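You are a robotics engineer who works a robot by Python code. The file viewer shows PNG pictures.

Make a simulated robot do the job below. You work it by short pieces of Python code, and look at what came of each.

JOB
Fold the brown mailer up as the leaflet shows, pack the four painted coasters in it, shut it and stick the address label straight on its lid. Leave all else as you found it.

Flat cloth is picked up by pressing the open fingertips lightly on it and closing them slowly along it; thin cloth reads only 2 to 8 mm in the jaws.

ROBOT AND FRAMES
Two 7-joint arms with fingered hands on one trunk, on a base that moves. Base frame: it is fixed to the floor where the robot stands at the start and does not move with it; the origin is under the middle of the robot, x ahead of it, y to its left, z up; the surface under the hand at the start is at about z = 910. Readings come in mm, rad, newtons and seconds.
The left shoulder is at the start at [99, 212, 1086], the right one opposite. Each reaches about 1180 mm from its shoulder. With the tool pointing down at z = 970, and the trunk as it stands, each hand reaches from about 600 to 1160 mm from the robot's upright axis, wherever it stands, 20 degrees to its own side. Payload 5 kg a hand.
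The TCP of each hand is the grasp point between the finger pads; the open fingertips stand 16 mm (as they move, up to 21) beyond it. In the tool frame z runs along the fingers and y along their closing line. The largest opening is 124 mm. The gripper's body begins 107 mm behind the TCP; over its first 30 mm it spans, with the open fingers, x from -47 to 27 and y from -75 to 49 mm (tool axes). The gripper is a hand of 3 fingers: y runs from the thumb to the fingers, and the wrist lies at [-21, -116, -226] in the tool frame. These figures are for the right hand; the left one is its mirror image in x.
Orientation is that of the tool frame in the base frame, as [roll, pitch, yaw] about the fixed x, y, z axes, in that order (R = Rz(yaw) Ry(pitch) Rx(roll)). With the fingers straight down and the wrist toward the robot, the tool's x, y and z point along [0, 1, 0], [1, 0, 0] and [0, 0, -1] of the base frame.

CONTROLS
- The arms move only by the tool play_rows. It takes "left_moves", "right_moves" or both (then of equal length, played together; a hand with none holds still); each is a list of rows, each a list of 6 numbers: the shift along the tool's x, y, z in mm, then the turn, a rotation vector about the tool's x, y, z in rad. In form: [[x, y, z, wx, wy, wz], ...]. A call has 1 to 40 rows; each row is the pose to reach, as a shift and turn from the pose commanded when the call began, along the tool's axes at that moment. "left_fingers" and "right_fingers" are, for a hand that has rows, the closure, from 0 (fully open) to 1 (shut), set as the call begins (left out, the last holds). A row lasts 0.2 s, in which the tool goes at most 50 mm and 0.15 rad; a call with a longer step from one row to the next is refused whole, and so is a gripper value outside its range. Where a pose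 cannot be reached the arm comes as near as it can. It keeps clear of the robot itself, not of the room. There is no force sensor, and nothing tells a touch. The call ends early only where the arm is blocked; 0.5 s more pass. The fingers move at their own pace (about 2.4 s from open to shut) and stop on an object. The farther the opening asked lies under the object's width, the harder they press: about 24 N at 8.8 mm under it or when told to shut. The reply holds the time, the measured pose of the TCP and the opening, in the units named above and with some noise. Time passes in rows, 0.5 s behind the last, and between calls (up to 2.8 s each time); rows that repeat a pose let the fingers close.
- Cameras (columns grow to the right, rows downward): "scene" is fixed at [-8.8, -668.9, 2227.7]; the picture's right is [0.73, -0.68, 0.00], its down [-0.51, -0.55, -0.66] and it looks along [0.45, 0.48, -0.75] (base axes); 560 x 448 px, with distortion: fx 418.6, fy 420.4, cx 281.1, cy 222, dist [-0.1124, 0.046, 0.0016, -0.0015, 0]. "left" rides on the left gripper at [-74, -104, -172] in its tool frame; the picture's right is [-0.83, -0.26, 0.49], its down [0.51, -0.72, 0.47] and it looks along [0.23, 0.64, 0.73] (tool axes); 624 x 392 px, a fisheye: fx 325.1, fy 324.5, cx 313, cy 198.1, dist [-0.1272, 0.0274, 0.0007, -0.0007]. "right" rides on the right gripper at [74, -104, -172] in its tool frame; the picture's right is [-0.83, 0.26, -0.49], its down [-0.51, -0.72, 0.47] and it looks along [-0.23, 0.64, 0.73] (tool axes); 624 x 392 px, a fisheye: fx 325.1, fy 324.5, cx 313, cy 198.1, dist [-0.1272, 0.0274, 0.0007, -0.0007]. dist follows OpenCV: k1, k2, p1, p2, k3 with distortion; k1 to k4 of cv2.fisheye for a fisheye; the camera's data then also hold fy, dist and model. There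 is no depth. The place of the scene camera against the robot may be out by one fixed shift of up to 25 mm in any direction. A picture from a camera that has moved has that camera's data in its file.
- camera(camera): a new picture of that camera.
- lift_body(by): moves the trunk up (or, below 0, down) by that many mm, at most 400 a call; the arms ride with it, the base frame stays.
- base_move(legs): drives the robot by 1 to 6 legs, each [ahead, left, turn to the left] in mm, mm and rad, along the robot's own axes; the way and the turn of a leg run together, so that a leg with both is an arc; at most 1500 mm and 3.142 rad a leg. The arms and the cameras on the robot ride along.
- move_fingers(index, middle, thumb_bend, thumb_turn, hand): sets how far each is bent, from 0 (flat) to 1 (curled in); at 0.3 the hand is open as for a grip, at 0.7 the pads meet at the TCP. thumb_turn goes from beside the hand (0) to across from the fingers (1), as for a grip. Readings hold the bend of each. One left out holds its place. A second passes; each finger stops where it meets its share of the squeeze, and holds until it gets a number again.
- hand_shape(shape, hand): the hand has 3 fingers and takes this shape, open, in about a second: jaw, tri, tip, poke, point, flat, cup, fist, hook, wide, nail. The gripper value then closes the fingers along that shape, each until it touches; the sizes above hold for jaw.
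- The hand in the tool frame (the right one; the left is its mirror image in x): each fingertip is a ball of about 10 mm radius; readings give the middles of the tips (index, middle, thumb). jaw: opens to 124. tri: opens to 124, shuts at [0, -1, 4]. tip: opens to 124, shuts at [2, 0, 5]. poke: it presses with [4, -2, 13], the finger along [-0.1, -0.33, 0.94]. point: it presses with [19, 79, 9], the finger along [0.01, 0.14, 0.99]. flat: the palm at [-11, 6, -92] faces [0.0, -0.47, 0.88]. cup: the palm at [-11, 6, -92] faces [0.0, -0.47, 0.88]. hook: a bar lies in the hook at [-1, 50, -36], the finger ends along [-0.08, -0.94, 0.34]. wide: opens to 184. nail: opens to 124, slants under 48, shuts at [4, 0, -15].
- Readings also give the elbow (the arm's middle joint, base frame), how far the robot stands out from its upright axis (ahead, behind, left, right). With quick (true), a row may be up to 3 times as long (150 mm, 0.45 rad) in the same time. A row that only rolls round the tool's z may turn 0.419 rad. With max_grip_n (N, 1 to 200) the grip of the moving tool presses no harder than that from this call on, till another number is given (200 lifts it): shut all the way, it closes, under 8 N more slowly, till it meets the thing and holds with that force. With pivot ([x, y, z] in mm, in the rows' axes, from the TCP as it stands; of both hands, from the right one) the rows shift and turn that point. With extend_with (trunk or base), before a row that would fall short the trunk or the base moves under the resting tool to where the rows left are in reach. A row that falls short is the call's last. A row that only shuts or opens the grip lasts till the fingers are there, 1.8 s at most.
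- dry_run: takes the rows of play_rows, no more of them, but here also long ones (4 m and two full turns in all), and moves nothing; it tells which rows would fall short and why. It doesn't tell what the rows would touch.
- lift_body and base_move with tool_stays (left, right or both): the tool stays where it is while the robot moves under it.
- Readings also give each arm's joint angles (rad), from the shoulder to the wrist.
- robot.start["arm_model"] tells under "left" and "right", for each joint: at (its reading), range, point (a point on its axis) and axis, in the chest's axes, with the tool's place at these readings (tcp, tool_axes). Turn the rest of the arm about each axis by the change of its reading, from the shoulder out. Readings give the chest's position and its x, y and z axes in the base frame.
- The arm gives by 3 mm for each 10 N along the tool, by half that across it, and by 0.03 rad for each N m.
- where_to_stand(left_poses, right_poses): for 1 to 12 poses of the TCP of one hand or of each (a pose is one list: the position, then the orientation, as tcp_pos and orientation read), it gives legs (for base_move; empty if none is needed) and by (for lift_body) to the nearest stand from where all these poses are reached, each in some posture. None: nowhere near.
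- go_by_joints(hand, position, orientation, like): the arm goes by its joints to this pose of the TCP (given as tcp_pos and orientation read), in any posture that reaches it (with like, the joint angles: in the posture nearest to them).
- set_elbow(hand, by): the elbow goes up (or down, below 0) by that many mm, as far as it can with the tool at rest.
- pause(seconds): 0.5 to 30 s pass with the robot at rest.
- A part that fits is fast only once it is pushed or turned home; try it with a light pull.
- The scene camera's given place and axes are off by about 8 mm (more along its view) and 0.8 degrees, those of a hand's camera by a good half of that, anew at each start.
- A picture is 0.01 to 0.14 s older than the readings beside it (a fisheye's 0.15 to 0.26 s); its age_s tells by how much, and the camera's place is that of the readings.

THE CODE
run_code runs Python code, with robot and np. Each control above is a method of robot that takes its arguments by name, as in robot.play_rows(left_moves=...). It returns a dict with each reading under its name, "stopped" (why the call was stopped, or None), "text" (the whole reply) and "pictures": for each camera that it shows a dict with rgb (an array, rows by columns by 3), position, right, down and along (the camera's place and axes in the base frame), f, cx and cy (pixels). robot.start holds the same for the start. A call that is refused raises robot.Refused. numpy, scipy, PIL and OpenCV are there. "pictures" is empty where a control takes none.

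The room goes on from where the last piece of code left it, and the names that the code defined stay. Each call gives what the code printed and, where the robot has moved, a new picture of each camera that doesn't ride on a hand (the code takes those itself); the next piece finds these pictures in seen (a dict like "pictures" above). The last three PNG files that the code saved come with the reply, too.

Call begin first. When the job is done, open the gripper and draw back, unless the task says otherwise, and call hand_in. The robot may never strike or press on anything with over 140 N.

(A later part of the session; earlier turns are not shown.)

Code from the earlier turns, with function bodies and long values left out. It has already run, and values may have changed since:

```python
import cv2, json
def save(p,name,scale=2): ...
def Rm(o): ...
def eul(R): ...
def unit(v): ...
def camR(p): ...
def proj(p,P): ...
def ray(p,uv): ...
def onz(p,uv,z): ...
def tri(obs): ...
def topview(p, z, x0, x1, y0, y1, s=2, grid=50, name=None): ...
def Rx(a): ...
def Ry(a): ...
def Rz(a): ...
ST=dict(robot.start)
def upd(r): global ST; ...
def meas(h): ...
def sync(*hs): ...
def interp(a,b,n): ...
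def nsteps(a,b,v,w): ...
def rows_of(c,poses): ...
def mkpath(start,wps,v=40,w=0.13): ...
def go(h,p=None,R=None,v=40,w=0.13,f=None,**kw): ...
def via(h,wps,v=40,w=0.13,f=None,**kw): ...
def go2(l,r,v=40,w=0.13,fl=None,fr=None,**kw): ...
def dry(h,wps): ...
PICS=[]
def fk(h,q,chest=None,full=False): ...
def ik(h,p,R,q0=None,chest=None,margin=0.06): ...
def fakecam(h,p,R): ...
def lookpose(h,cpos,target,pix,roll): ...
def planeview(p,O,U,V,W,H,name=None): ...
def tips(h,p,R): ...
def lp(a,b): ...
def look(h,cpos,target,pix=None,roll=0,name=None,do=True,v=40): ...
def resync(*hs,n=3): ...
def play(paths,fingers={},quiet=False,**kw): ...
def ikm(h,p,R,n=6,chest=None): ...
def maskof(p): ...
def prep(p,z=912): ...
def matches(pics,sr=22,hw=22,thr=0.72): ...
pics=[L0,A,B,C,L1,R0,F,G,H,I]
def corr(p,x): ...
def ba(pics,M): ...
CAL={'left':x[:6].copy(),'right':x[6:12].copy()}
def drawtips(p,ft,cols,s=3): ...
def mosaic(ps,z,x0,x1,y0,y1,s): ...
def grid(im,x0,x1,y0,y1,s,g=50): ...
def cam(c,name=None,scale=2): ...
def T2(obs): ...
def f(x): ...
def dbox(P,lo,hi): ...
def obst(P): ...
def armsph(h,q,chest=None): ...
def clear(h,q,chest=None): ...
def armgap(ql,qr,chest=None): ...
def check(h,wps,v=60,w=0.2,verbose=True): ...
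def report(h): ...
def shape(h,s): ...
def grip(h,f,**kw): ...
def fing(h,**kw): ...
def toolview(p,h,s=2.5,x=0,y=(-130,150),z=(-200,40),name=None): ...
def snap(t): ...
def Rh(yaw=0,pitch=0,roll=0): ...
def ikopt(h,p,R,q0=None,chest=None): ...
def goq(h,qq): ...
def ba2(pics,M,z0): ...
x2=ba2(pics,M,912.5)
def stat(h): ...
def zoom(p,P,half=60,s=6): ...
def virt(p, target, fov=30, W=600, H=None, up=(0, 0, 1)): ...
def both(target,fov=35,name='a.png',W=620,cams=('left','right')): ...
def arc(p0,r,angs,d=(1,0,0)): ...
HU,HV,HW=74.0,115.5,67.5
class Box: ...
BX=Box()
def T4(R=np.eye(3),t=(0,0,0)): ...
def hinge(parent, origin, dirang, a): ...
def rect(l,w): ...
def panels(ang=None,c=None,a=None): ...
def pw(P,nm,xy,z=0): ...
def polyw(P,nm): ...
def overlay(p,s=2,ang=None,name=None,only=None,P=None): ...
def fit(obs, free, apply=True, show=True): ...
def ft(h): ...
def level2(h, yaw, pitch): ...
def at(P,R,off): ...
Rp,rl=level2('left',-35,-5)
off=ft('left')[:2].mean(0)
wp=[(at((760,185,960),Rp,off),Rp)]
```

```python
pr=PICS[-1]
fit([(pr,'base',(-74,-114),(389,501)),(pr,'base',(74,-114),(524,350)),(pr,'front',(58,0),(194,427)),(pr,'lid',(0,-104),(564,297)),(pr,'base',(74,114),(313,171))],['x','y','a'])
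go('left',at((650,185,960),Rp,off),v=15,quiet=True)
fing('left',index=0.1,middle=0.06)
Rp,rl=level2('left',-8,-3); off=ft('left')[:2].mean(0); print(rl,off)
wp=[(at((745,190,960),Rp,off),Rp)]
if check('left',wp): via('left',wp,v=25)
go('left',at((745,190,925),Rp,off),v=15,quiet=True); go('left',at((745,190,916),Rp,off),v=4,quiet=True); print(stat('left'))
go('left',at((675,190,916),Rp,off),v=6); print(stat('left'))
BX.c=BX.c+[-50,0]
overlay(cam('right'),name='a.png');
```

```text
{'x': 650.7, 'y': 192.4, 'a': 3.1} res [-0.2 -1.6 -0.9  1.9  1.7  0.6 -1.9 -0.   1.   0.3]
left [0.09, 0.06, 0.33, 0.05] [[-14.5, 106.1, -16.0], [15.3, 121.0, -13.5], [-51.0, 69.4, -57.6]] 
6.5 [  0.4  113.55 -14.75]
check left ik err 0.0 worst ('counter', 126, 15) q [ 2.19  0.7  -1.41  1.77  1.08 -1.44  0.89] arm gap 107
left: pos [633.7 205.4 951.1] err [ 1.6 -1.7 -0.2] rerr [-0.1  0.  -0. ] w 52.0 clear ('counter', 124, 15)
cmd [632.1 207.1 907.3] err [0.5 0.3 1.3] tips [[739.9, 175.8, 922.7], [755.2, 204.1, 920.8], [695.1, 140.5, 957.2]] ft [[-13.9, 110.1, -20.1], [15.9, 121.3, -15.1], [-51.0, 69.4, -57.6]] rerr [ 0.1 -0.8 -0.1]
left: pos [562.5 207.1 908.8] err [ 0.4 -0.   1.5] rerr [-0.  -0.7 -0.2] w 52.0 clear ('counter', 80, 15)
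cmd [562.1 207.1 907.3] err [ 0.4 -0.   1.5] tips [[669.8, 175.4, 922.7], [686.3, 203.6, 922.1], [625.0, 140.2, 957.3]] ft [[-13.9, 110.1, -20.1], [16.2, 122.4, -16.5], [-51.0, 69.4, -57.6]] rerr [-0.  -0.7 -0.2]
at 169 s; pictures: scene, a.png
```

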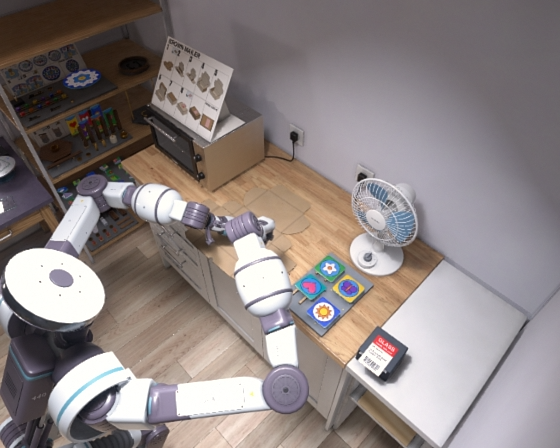

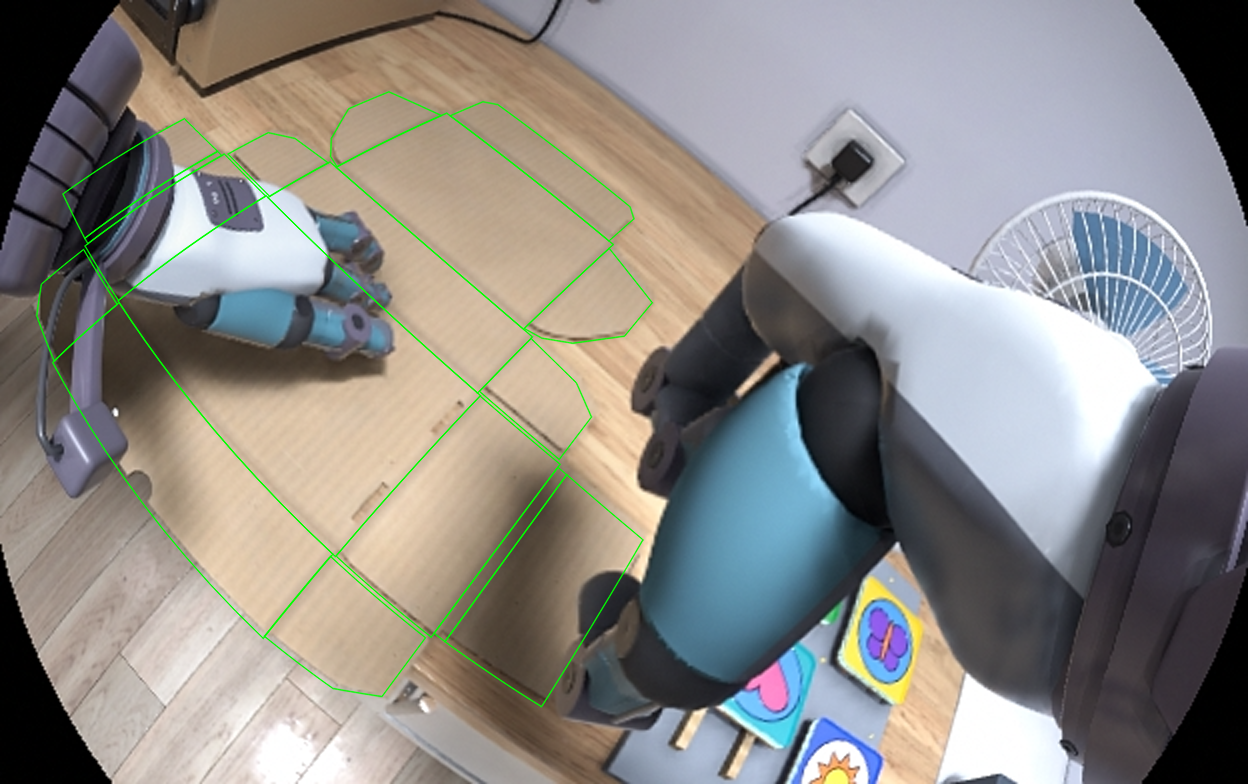

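```python
pr=PICS[-1]
fit([(pr,'base',(-74,-114),(340,554)),(pr,'base',(74,-114),(486,388)),(pr,'front',(58,0),(146,478)),(pr,'lid',(0,-104),(531,326)),(pr,'base',(74,114),(270,194))],['x','y','a'])
go('left',at((675,190,975),Rp,off),v=15,quiet=True)
fing('left',index=0.12,middle=0.08,thumb_bend=1.0,thumb_turn=1.0)
Rp,rl=level2('left',-70,-10); off=ft('left')[:2].mean(0); print(rl,off,(ft('left')@Rp.T).round())
wp=[(at((615,225,975),Rp,off),Rp)]
if check('left',wp):
    via('left',wp,v=25)
    go('left',at((615,225,927),Rp,off),v=15,quiet=True); go('left',at((615,225,916),Rp,off),v=4,quiet=True); print(stat('left'))
overlay(cam('left'),name='a.png'); overlay(cam('right'),name='b.png');
```

```text
{'x': 604.8, 'y': 190.6, 'a': 3.3} res [ 0.4 -1.2 -0.9  1.6  1.2 -0.1 -1.9  0.2  0.6  0.8]
left [0.12, 0.08, 0.89, 0.22] [[-13.7, 101.8, -12.9], [14.1, 117.8, -13.5], [-55.5, 51.7, -54.2]] 
4.5 [  0.2 109.8 -13.2] [[  21. -101.   -6.]
 [  53. -107.   -6.]
 [ -36.  -76.   40.]]
check left ik err 0.0 worst ('oven', 92, 11) q [ 2.14  0.91 -1.26  1.66  1.72 -1.4  -0.5 ] arm gap 284
left: pos [581.2 328.2 980.5] err [ 3.2 -0.8 -0.6] rerr [-0.2 -0.2  0.1] w 60.0 clear ('oven', 89, 11)
cmd [578.  329.  922.1] err [1.3 0.1 5.2] tips [[601.2, 228.0, 923.0], [633.8, 223.1, 921.8], [552.9, 261.6, 967.5]] ft [[-13.7, 101.8, -12.9], [15.2, 117.8, -11.9], [-44.1, 47.1, -51.9]] rerr [-0.9 -0.5  0.4]
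at 177 s; pictures: scene, a.png, b.png
```

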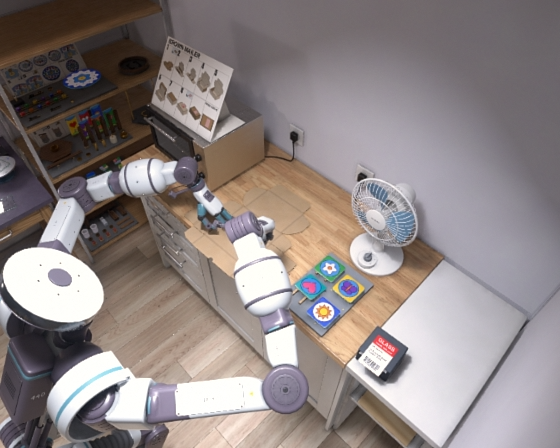

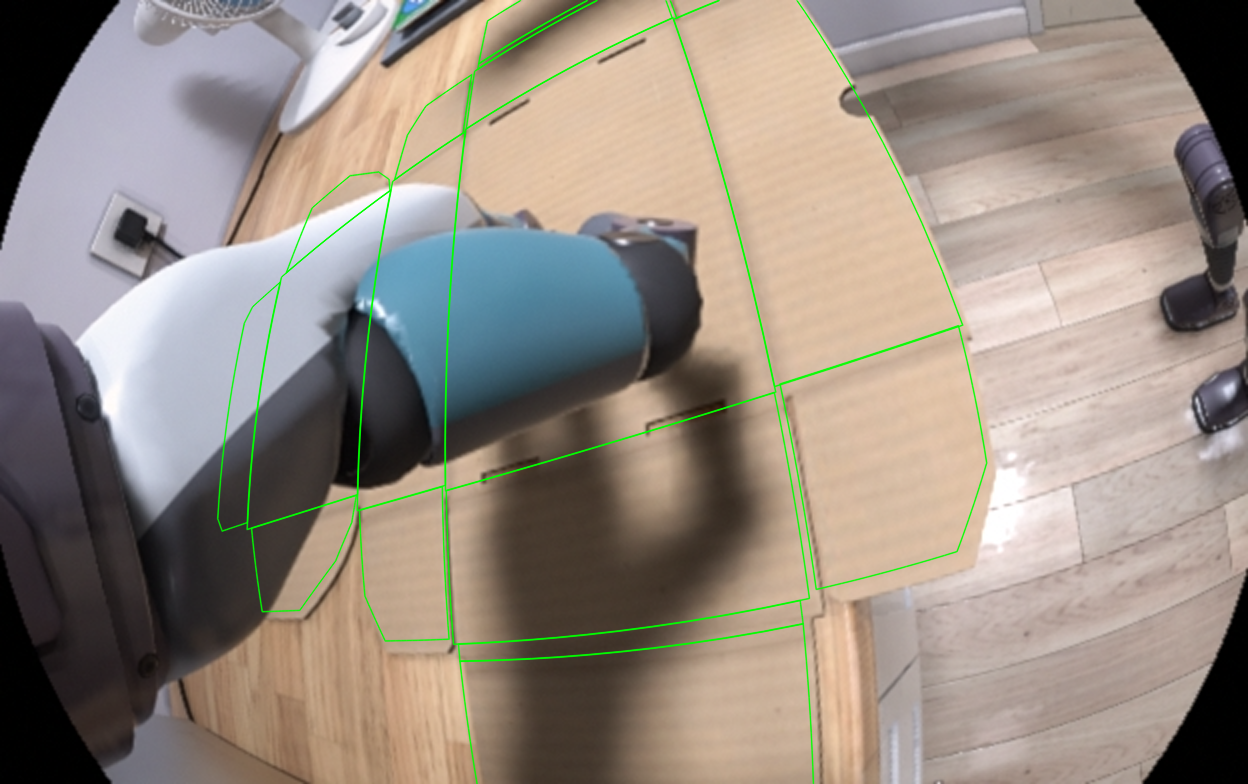

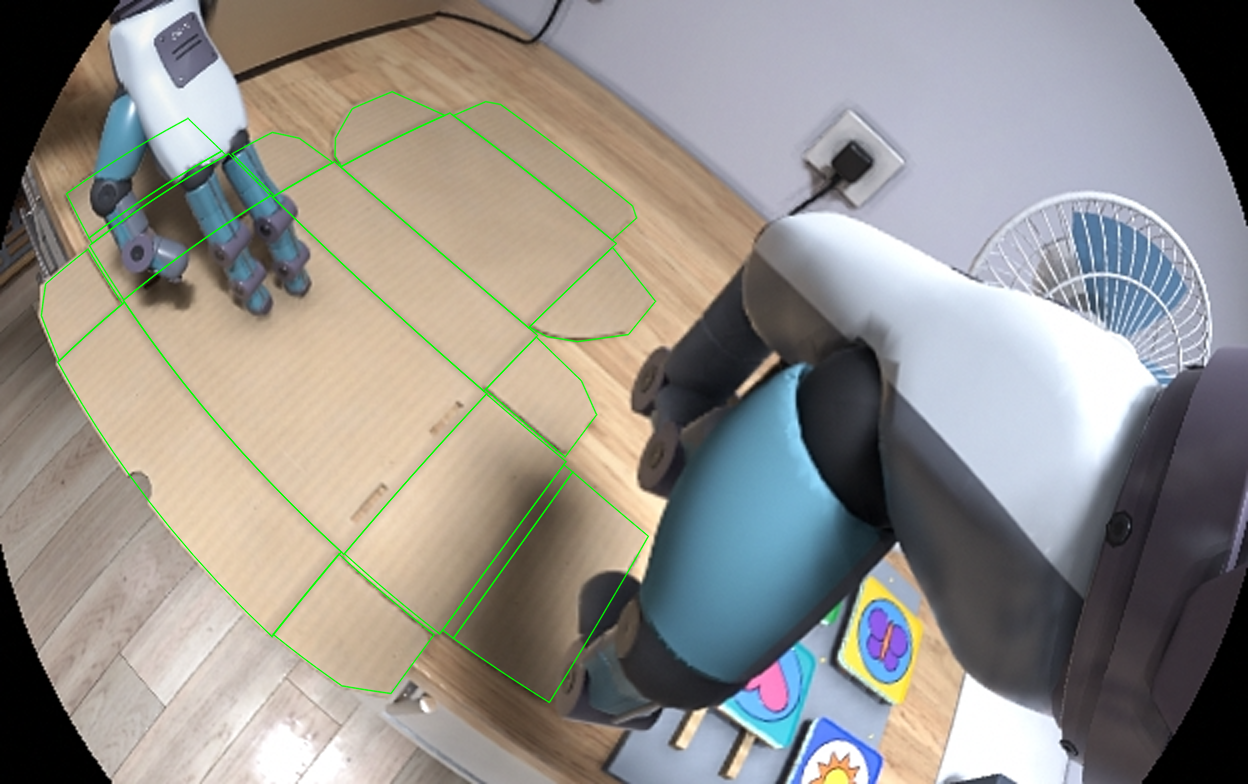

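```python
fing('left',thumb_bend=1.0,thumb_turn=1.0); fing('left',thumb_bend=1.0,thumb_turn=1.0); print(stat('left'))
cp=[corr(p,CAL[p['cam']]+x2[12+6*k:18+6*k]) for k,p in enumerate(pics)]
mo=mosaic(cp,912.5,500,1150,-150,500,2)
Mr=cv2.getRotationMatrix2D((638,885),-1.2,1); mo2=cv2.warpAffine(mo,Mr,(1300,1300)).astype(float).sum(2)
from scipy.signal import find_peaks
def prof(v,name,o):
    v=cv2.GaussianBlur(v.reshape(-1,1),(0,0),2).ravel(); b=cv2.GaussianBlur(v.reshape(-1,1),(0,0),12).ravel()
    pk,_=find_peaks(b-v,height=7,distance=8); print(name,[(o-k/2,int((b-v)[k])) for k in pk])
prof(mo2[:,480:800].mean(1),'x',1150); prof(mo2[850:915].mean(0),'y base',500); prof(mo2[1060:1120].mean(0),'y front',500); prof(mo2[640:700].mean(0),'y back',500); prof(mo2[380:460].mean(0),'y lid',500); prof(mo2[775:820].mean(0),'y slots',500)
```

```text
left [0.12, 0.08, 1.0, 0.26] [[-13.7, 101.8, -12.9], [15.6, 117.5, -11.5], [-44.9, 45.7, -54.0]] 
left [0.13, 0.08, 1.0, 0.26] [[-12.8, 99.5, -11.2], [16.7, 117.0, -8.8], [-44.0, 47.2, -51.8]] 
cmd [578.  329.  922.1] err [ 1.3 -1.4  6.2] tips [[601.1, 229.2, 923.1], [634.8, 223.2, 920.5], [552.8, 260.3, 968.4]] ft [[-12.8, 99.5, -11.2], [16.7, 117.0, -8.8], [-44.0, 47.2, -51.8]] rerr [-1.  -0.8  0.2]
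x [(np.float64(1121.0), 21), (np.float64(1081.0), 8), (np.float64(994.0), 19), (np.float64(849.5), 25), (np.float64(782.0), 25), (np.float64(634.0), 28), (np.float64(568.5), 23), (np.float64(509.5), 31)]
y base [(np.float64(470.0), 15), (np.float64(435.5), 20), (np.float64(394.5), 12), (np.float64(371.0), 16), (np.float64(363.0), 15), (np.float64(296.5), 22), (np.float64(160.5), 10), (np.float64(154.0), 7), (np.float64(65.5), 28), (np.float64(-2.5), 18), (np.float64(-9.5), 21), (np.float64(-75.0), 38), (np.float64(-120.0), 82), (np.float64(-141.0), 27)]
y front [(np.float64(383.0), 8), (np.float64(363.0), 19), (np.float64(355.5), 9), (np.float64(293.0), 28), (np.float64(68.5), 32), (np.float64(5.5), 10), (np.float64(-1.0), 53), (np.float64(-120.5), 96)]
y back [(np.float64(475.0), 26), (np.float64(468.0), 25), (np.float64(412.5), 8), (np.float64(364.5), 24), (np.float64(293.0), 25), (np.float64(69.5), 29), (np.float64(-1.0), 47), (np.float64(-46.0), 12), (np.float64(-121.5), 33)]
y lid [(np.float64(498.0), 135), (np.float64(468.5), 46), (np.float64(346.5), 9), (np.float64(285.0), 22), (np.float64(77.0), 24), (np.float64(18.0), 42), (np.float64(-61.0), 7), (np.float64(-138.0), 39)]
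y slots [(np.float64(469.0), 24), (np.float64(438.0), 34), (np.float64(370.5), 16), (np.float64(364.0), 14), (np.float64(290.5), 64), (np.float64(73.0), 53), (np.float64(65.0), 14), (np.float64(-2.0), 17), (np.float64(-9.5), 18), (np.float64(-77.0), 82), (np.float64(-121.0), 69), (np.float64(-140.0), 72)]
at 179 s; pictures: scene
```

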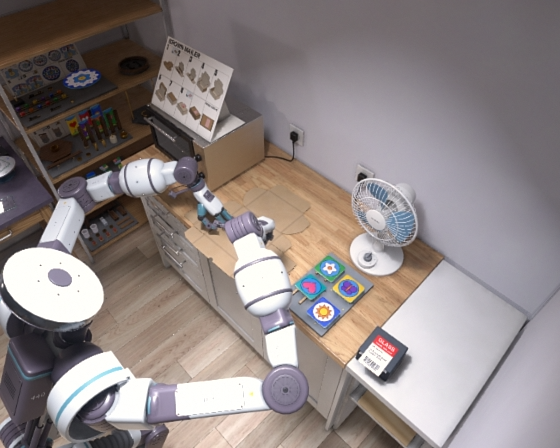

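```python
def panels(ang=None,c=None,a=None):
    g=dict(BX.ang); g.update(ang or {}); c=BX.c if c is None else c; a=BX.a if a is None else a
    B=T4(Rz(a),(c[0],c[1],BX.z)); P={'base':(B,np.array([(-HU,-HV),(HU,-HV),(HU,HV),(-HU,HV)]))}
    Fr=hinge(B,(-HU,0),180,g['front']); P['front']=(Fr,rect(67.5,112.2))
    Bk=hinge(B,(HU,0),0,g['back']); P['back']=(Bk,rect(67.5,112))
    ear=np.array([(0,2),(70.5,2),(70.5,47),(47,62),(0,66)],float)
    for nm,par,s in(('eFR',Fr,1),('eFL',Fr,-1),('eBL',Bk,1),('eBR',Bk,-1)):
        P[nm]=(hinge(par,(0,112.1*s),90*s,g[nm]),ear*[1,-s])
    Ld=hinge(Bk,(67.5,0),0,g['lid']); P['lid']=(Ld,rect(144.5,104))
    P['tuck']=(hinge(Ld,(144.5,0),0,g['tuck']),np.array([(0,-99.5),(52,-99.5),(64,-88),(64,88),(52,99.5),(0,99.5)]))
    du=np.array([(0,1),(14,5),(33,21),(60,63),(60,117),(0,136)],float)
    for nm,s in(('dustL',1),('dustR',-1)): P[nm]=(hinge(Ld,(0,104*s),90*s,g[nm]),du*[1,-s])
    for k,s in(('L',1),('R',-1)):
        S=hinge(B,(0,HV*s),90*s,g['s'+k]); P['s'+k]=(S,rect(67.4,73.5)); Rr=hinge(S,(67.4,0),0,g['r'+k]); P['r'+k]=(Rr,rect(7.2,70.5))
        P['i'+k]=(hinge(Rr,(7.2,0),0,g['i'+k]),np.array([(0,-70.5),(65.5,-68.5),(65.5,68.5),(0,70.5)]))
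    return P
go('left',at((615,225,970),Rp,off),v=15,quiet=True)
fing('left',thumb_bend=0.5,thumb_turn=1.0); fing('left',thumb_bend=0.5,thumb_turn=1.0); fing('left',index=0.12,middle=0.08,thumb_bend=1.0); fing('left',thumb_bend=1.0)
Rp,rl=level2('left',-70,-10); off=ft('left')[:2].mean(0); print(rl,off,(ft('left')@Rp.T).round())
go('left',at((612,230,927),Rp,off),Rp,v=15,quiet=True); go('left',at((612,230,917),Rp,off),v=4,quiet=True); print(stat('left'))
Rt=Rh(8,20); offT=np.array([2.8,-35.3,-16.5])
def wallpt(P,nm,xy,d): return pw(P,nm,xy,-d)
tp=wallpt(panels(),'front',(55,55),16); print(tp)
wp=[(at(tp+[-50,-20,90],Rt,offT),Rt),(at(tp+[-35,0,-3],Rt,offT),Rt)]
if check('right',wp): via('right',wp,v=25)
overlay(cam('left'),name='a.png'); overlay(cam('right'),name='b.png');
```

```text
left [0.11, 0.08, 0.65, 0.32] [[-12.6, 100.6, -12.5], [16.0, 117.1, -11.9], [-92.2, -11.2, -30.8]] 
left [0.11, 0.08, 0.43, 0.33] [[-12.5, 101.9, -13.4], [16.0, 117.1, -11.9], [-91.3, -36.9, -26.5]] 
left [0.11, 0.08, 0.94, 0.26] [[-12.6, 101.8, -13.3], [16.0, 117.1, -11.9], [-49.0, 36.4, -36.6]] 
left [0.11, 0.08, 1.0, 0.26] [[-12.6, 101.8, -13.3], [16.0, 117.1, -11.9], [-44.0, 45.7, -51.8]] 
8.0 [  1.7  109.45 -12.6 ] [[  22. -101.   -6.]
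 [  54. -106.   -7.]
 [ -30.  -67.   37.]]
cmd [574.4 333.4 923.5] err [ 1.5 -0.9  2.6] tips [[597.5, 225.4, 923.4], [629.2, 225.2, 920.3], [544.7, 264.7, 965.0]] ft [[-14.0, 107.1, -16.8], [15.3, 118.4, -11.3], [-45.4, 46.2, -53.8]] rerr [-0.7 -0.3 -0.1]
[479.186 128.191 895.   ]
check right ik err 0.0 worst ('counter', 82, 15) q [ 2.    0.59 -1.5   2.27  0.44 -1.58  1.49] arm gap 188
right: pos [482.7 129.6 889.9] err [-0.3 -1.2  1.3] rerr [-0.1 -0.2  0.1] w 45.7 clear ('counter', 85, 15)
at 191 s; pictures: scene, a.png, b.png
```

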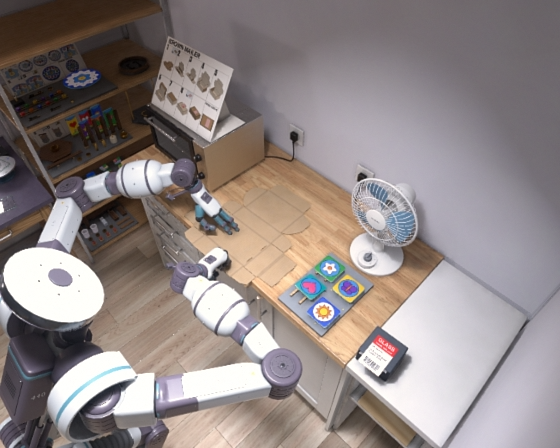

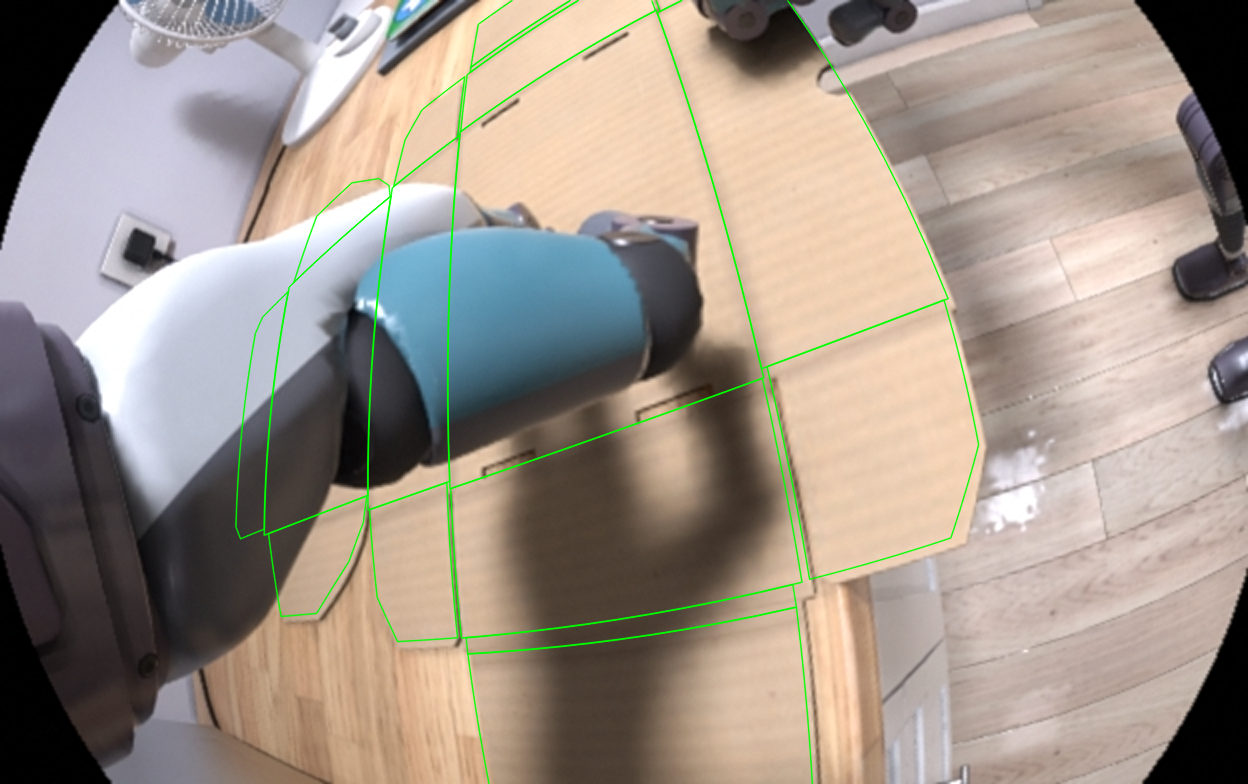

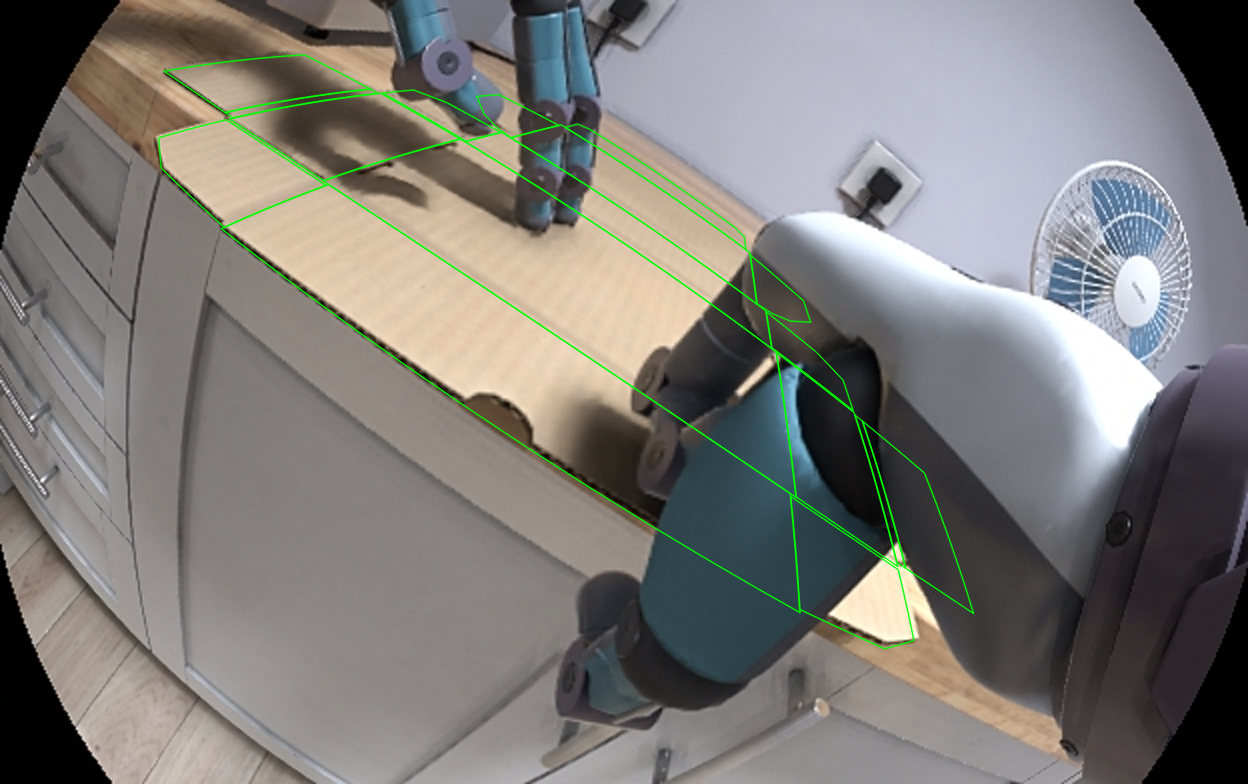

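```python
go('left',at((612,230,975),Rp,off),v=15,quiet=True)
shape('left','jaw'); grip('left',0); fing('left',index=0.12,middle=0.08,thumb_bend=1.0); fing('left',thumb_bend=1.0)
Rp,rl=level2('left',-70,-12); off=ft('left')[:2].mean(0); print(rl,off,(ft('left')@Rp.T).round())
```

```text
left jaw [0.3, 0.29, 0.33, 0.95] [[-9.3, 72.3, 3.4], [15.0, 72.6, 5.9], [-4.4, -63.2, 5.8]] 118.3 
left grip 0 [0.31, 0.3, 0.34, 0.97] [[-9.0, 69.9, 3.8], [14.5, 72.5, 4.9], [-0.1, -71.3, 2.0]] 117.5
left [0.25, 0.13, 0.78, 0.98] [[-10.6, 78.3, 0.6], [14.8, 109.6, -8.3], [-10.5, 11.3, -8.6]] 
left [0.18, 0.08, 1.0, 0.85] [[-12.2, 89.9, -5.2], [15.1, 117.7, -11.6], [-4.2, 34.9, -26.9]] 
-1.0 [  1.45 103.8   -8.4 ] [[  19.  -88.  -13.]
 [  55. -105.  -13.]
 [  10.  -39.   19.]]
at 196 s; pictures: scene
```

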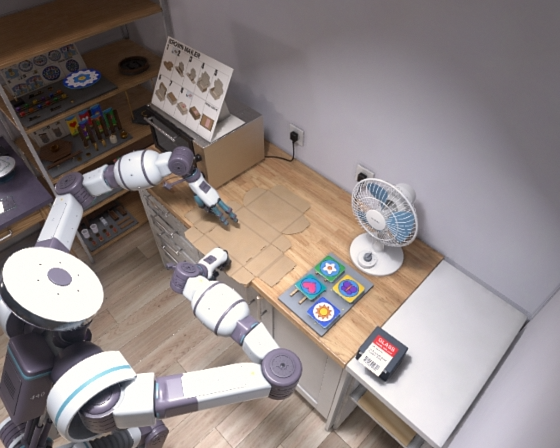

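```python
fing('left',index=0.12,middle=0.08)
Rp,rl=level2('left',-70,-12); off=ft('left')[:2].mean(0); print(rl,off,(ft('left')@Rp.T).round())
go('left',at((612,230,928),Rp,off),Rp,v=15,quiet=True); go('left',at((612,230,916.5),Rp,off),v=4,quiet=True); print(stat('left'))
def sweep(h,nm,key,xy,d,angs,R,offs,ang=None):
    return [(at(pw(panels(dict(ang or {},**{key:a})),nm,xy,-d),R(a) if callable(R) else R,offs),R(a) if callable(R) else R) for a in angs]
go('right',at(tp,Rt,offT),v=10)
play({'right':sweep('right','front','front',(55,55),11,np.arange(0,46,3),Rt,offT)}); print(stat('right'))
BX.ang['front']=45
overlay(cam('left'),name='a.png',only=['base','front','eFL','eFR']); overlay(cam('right'),name='b.png',only=['base','front','eFL','eFR']);
```

```text
left [0.11, 0.08, 1.0, 0.89] [[-13.4, 101.5, -12.8], [15.1, 117.7, -11.6], [-0.3, 25.8, -14.5]] 
9.5 [  0.85 109.6  -12.2 ] [[  20. -101.  -11.]
 [  53. -106.  -11.]
 [   7.  -27.    9.]]
cmd [575.6 333.5 927.4] err [ 2.  -1.9  2. ] tips [[598.8, 230.5, 921.6], [631.3, 225.0, 920.5], [583.1, 303.1, 939.4]] ft [[-13.0, 101.8, -14.2], [15.6, 118.1, -11.5], [-2.1, 26.2, -15.8]] rerr [-1.  -0.3  0.3]
right: pos [518.4 130.7 890.8] err [ 0.4 -0.1 -0.8] rerr [-0.  -0.2  0.1] w 45.7 clear ('counter', 61, 15)
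right: pos [525.9 132.8 937.8] err [-0.4  1.5 -0.9] rerr [ 0.2 -0.4  0.3] w 47.3 clear ('counter', 101, 15)
cmd [526.3 131.3 938.7] err [-0.4  1.5 -0.9] tips [[493.8, 136.1, 1001.8], [495.2, 113.9, 1000.1], [486.5, 128.8, 939.8]] ft [[8.0, -7.0, -70.9], [-14.2, -9.3, -69.9], [1.7, -36.4, -15.6]] rerr [ 0.2 -0.4  0.3]
at 205 s; pictures: scene, a.png, b.png
```

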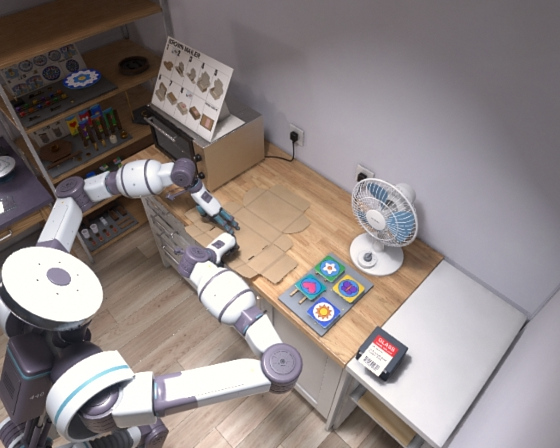

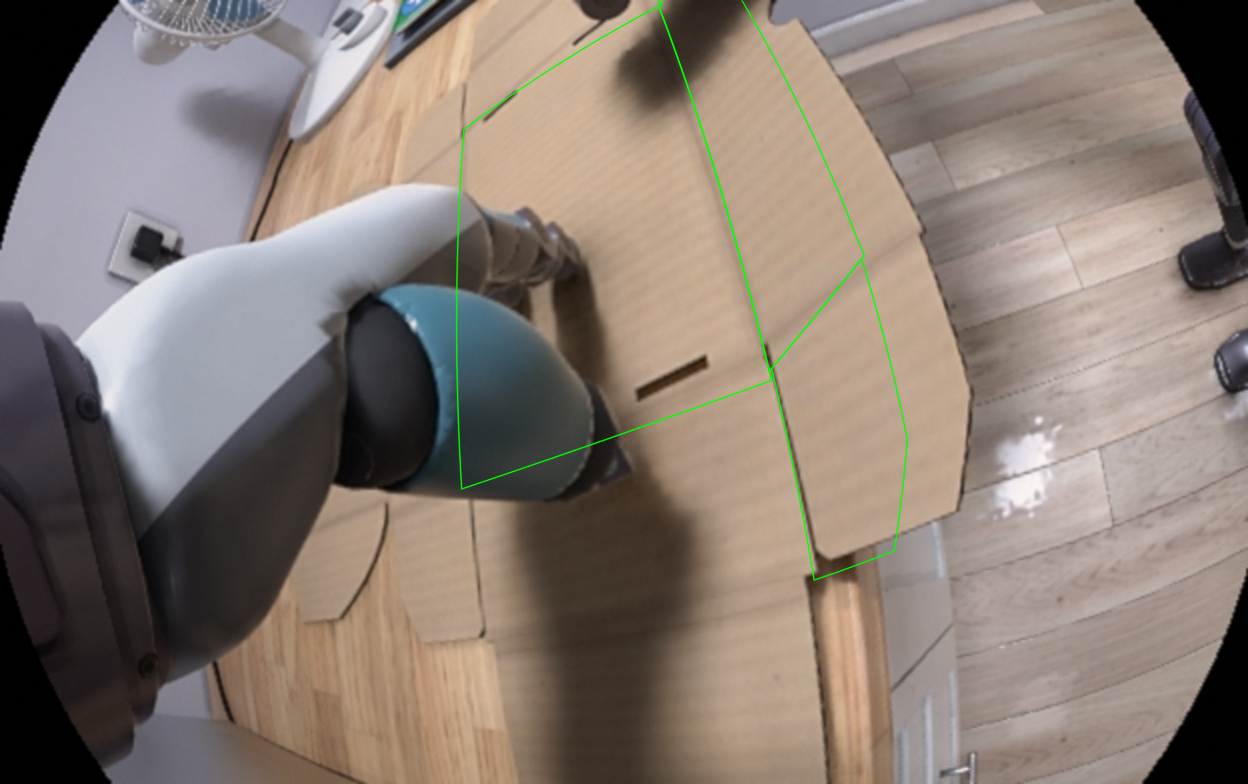

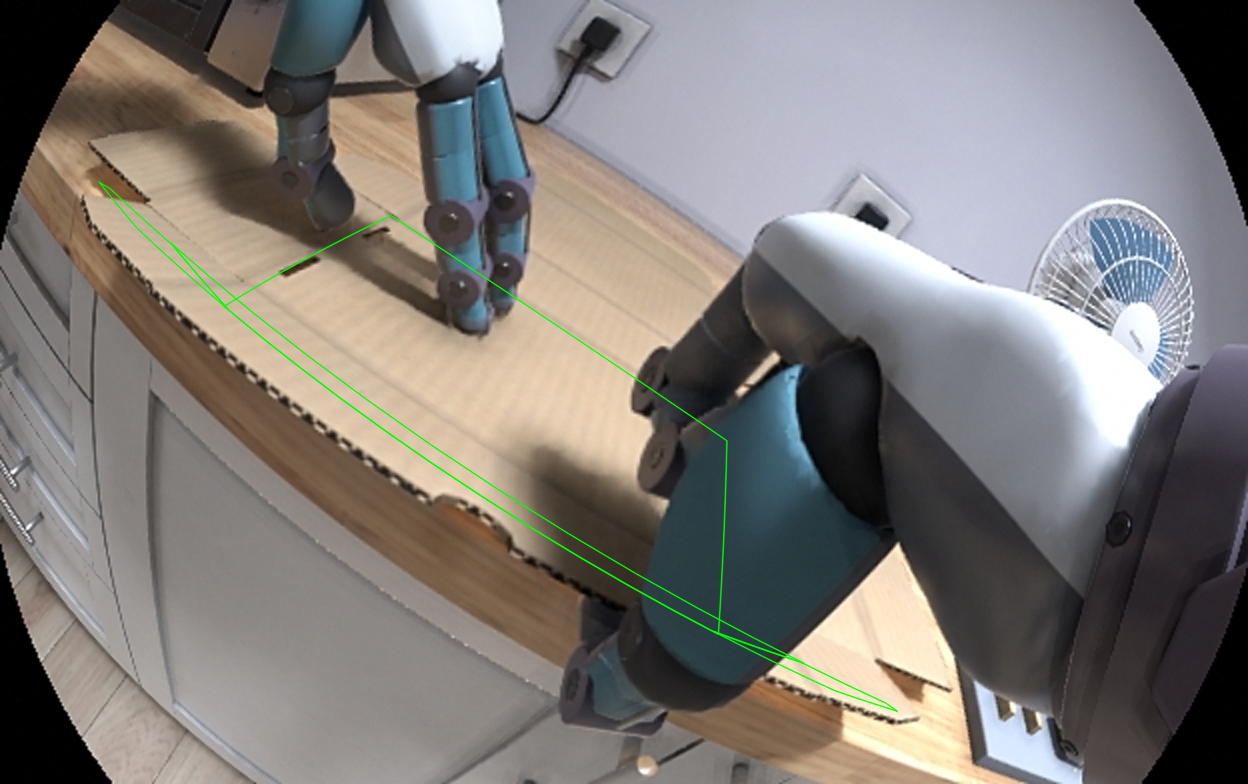

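```python
_panels=panels
BX.ang.update(tilt=0,roll=0,dz=0)
def panels(ang=None,c=None,a=None):
    g=dict(BX.ang); g.update(ang or {}); P=_panels(ang,c,a); B=P['base'][0]
    D=B@T4(np.eye(3),(HU,0,g['dz']))@T4(Ry(g['tilt'])@Rx(g['roll']))@T4(np.eye(3),(-HU,0,0))@np.linalg.inv(B)   # tilt>0: the front rises about the back crease
    return {k:(D@T,q) for k,(T,q) in P.items()}
pl,pr=PICS[-2:]
obs=[(pl,'base',(-74,113),(765,345)),(pl,'eFL',(69,3),(822,555)),(pl,'front',(67.5,-112),(920,232)),(pl,'base',(-24,108.7),(638,395)),(pl,'base',(-54,108.7),(707,360)),(pl,'base',(24,-108.7),(517,93)),(pl,'base',(54,-108.7),(484,119)),
(pr,'front',(67.5,-9),(435,502)),(pr,'front',(67.5,9),(512,550)),(pr,'base',(-54,108.7),(281,272)),(pr,'base',(-24,108.7),(318,260)),(pr,'base',(24,108.7),(362,235)),(pr,'base',(54,108.7),(388,230))]
fit(obs,['x','y','a','tilt','roll','dz','front'],apply=False)
print(stat('left'))
save(pl,'a.png'); 
```

```text
{'x': 604.1, 'y': 188.4, 'a': 5.1, 'tilt': 4.2, 'roll': 0.7, 'dz': 0.9, 'front': 22.8} res [-1.8 -0.3 -1.5 -0.6 -4.2 -6.1 -1.5 -2.3 -0.3 -1.6 -0.9 -0.6 -1.3  0.4 -2.8  1.3 -9.2 -2.6 -4.7  4.7 -4.6  0.9 -2.2  1.4 -2.6 -2. ]
cmd [575.6 333.5 927.4] err [ 2.2 -1.4  4.4] tips [[600.0, 223.4, 928.7], [632.5, 225.6, 926.4], [583.5, 303.8, 942.2]] ft [[-14.5, 108.4, -18.9], [16.2, 118.0, -13.2], [-2.1, 26.2, -15.8]] rerr [-1.8 -0.5  0.6]
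at 205 s; pictures: a.png
```

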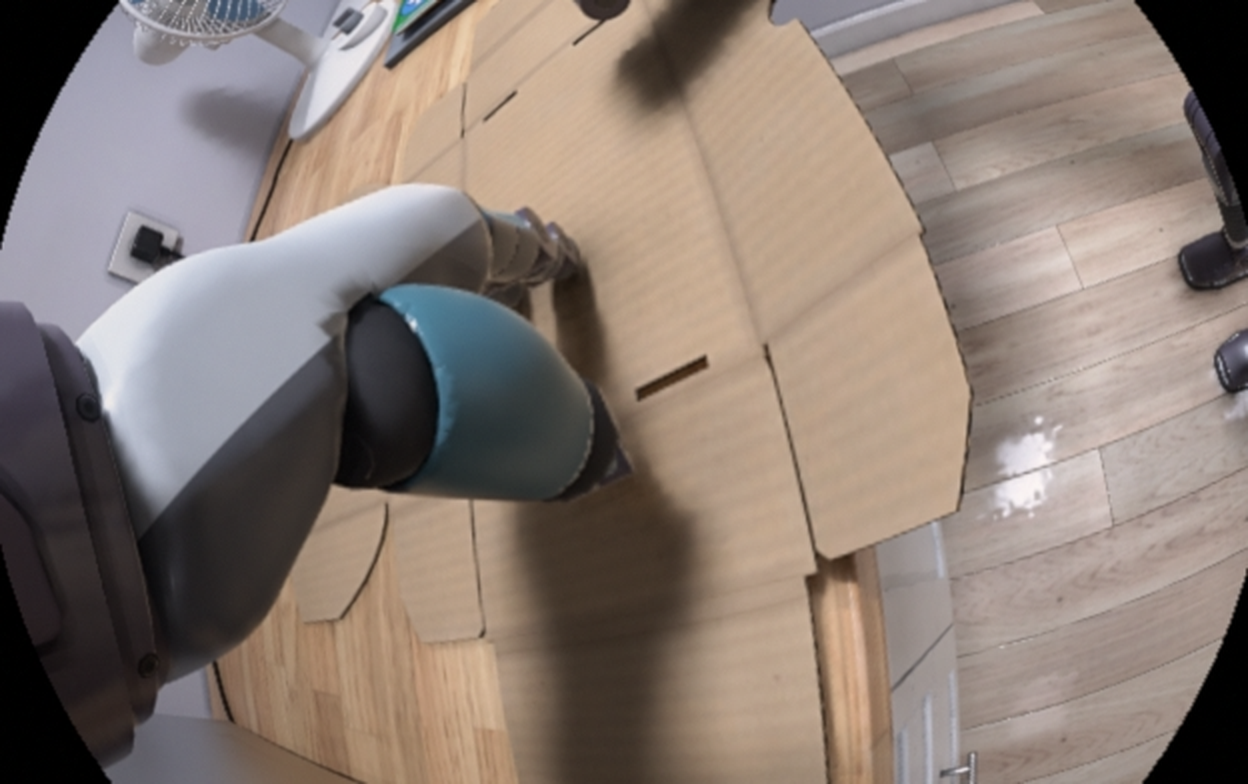

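```python
play({'right':sweep('right','front','front',(55,55),13,np.arange(42,-4,-5),Rt,offT)},quiet=True)
go('left',at((612,230,985),Rp,off),v=15,quiet=True)
shape('left','jaw'); grip('left',0.1)
RL=Rh(-82)
wp=[((590,245,975),RL)]
if check('left',wp): via('left',wp,v=25)
BX.ang['front']=0
overlay(cam('left'),name='a.png',only=['base','front','eFL','eFR']); overlay(cam('right'),name='b.png',only=['base','front','eFL','eFR']);
```

```text
left jaw [0.39, 0.39, 0.4, 0.98] [[-8.1, 58.2, 5.4], [16.5, 58.3, 5.0], [-1.0, -55.3, 3.7]] 95.1 
left grip 0.1 [0.34, 0.34, 0.35, 0.98] [[-7.6, 64.5, 5.0], [15.9, 65.6, 5.3], [0.3, -66.4, 4.3]] 110.5
check left ik err 0.0 worst ('oven', 81, 9) q [ 2.07  0.8  -1.2   1.56  1.89 -1.35 -0.68] arm gap 149
left: pos [594.1 243.7 976.8] err [ 4.1 -1.3  1.8] rerr [-0.   0.1  0.3] w 110.5 clear ('oven', 80, 9)
at 212 s; pictures: scene, a.png, b.png
```

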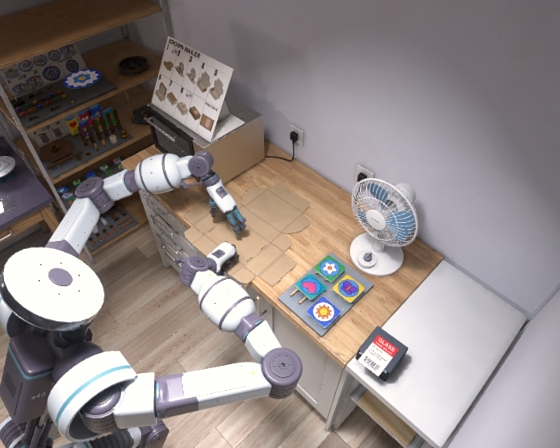

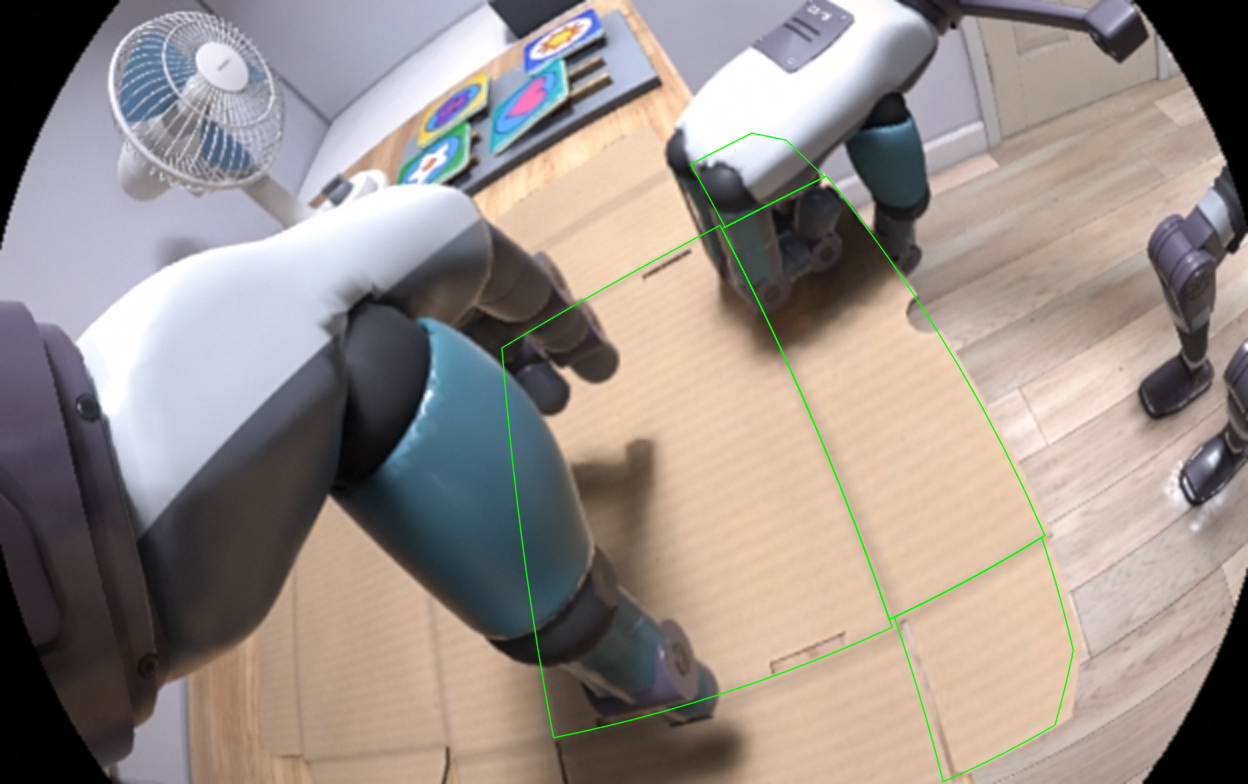

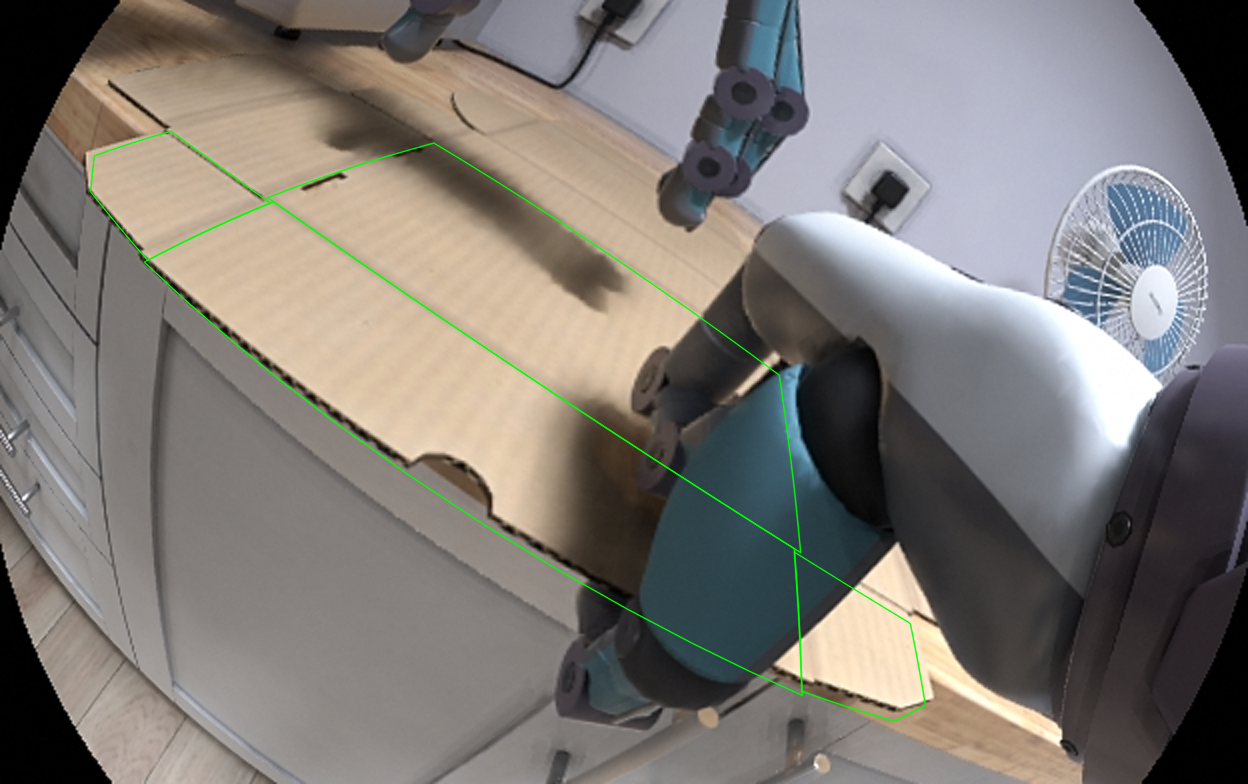

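```python
BX.c=np.array([606.,191]); BX.a=4.3
grip('left',0.7); RL=Rh(-84,1.5)
go('left',(591,256,935),RL,v=15,quiet=True); go('left',(591,256,922.5),RL,v=3,quiet=True); print(stat('left'))
Rt=Rh(-3,22); offT=ft('right')[2]
via('right',[(at(pw(panels(),'front',(55,32),-17),Rt,offT),Rt)],v=10,quiet=True)
play({'right':sweep('right','front','front',(55,32),11,np.arange(0,61,3),Rt,offT)}); print(stat('right')); print(stat('left'))
BX.ang['front']=60
overlay(cam('left'),name='a.png',only=['base','front','eFL','eFR']); overlay(cam('right'),name='b.png',only=['base','front','eFL','eFR']);
```

```text
left grip 0.7 [0.59, 0.58, 0.58, 1.0] [[-9.0, 27.9, 4.3], [16.2, 27.1, 4.5], [0.1, -29.1, 3.1]] 38.2
cmd [591.  256.  922.5] err [ 1.8 -2.   7.4] tips [[586.9, 225.2, 926.0], [611.9, 228.8, 925.9], [590.0, 283.6, 925.2]] ft [[-9.0, 27.9, 4.3], [16.2, 27.1, 4.5], [0.4, -29.8, 4.2]] rerr [ 0.6 -0.2  0.3]
right: pos [536.7 145.3 947.8] err [ 0.6 -0.7 -3.5] rerr [ 0.  -0.4  0. ] w 48.0 clear ('counter', 109, 15)
cmd [536.1 146.  951.3] err [ 0.6 -0.7 -3.5] tips [[503.7, 155.0, 1010.7], [500.8, 132.9, 1008.9], [497.0, 150.0, 948.1]] ft [[8.0, -7.0, -70.9], [-14.2, -9.3, -69.9], [2.6, -36.8, -15.5]] rerr [ 0.  -0.4  0. ]
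cmd [591.  256.  922.5] err [ 2.8 -1.6  9.1] tips [[589.8, 227.0, 928.5], [612.9, 229.1, 928.0], [591.3, 279.3, 927.9]] ft [[-7.0, 26.7, 3.9], [16.2, 27.1, 4.5], [0.3, -25.1, 3.0]] rerr [-0.2 -0.2  0.4]
at 223 s; pictures: scene, a.png, b.png
```

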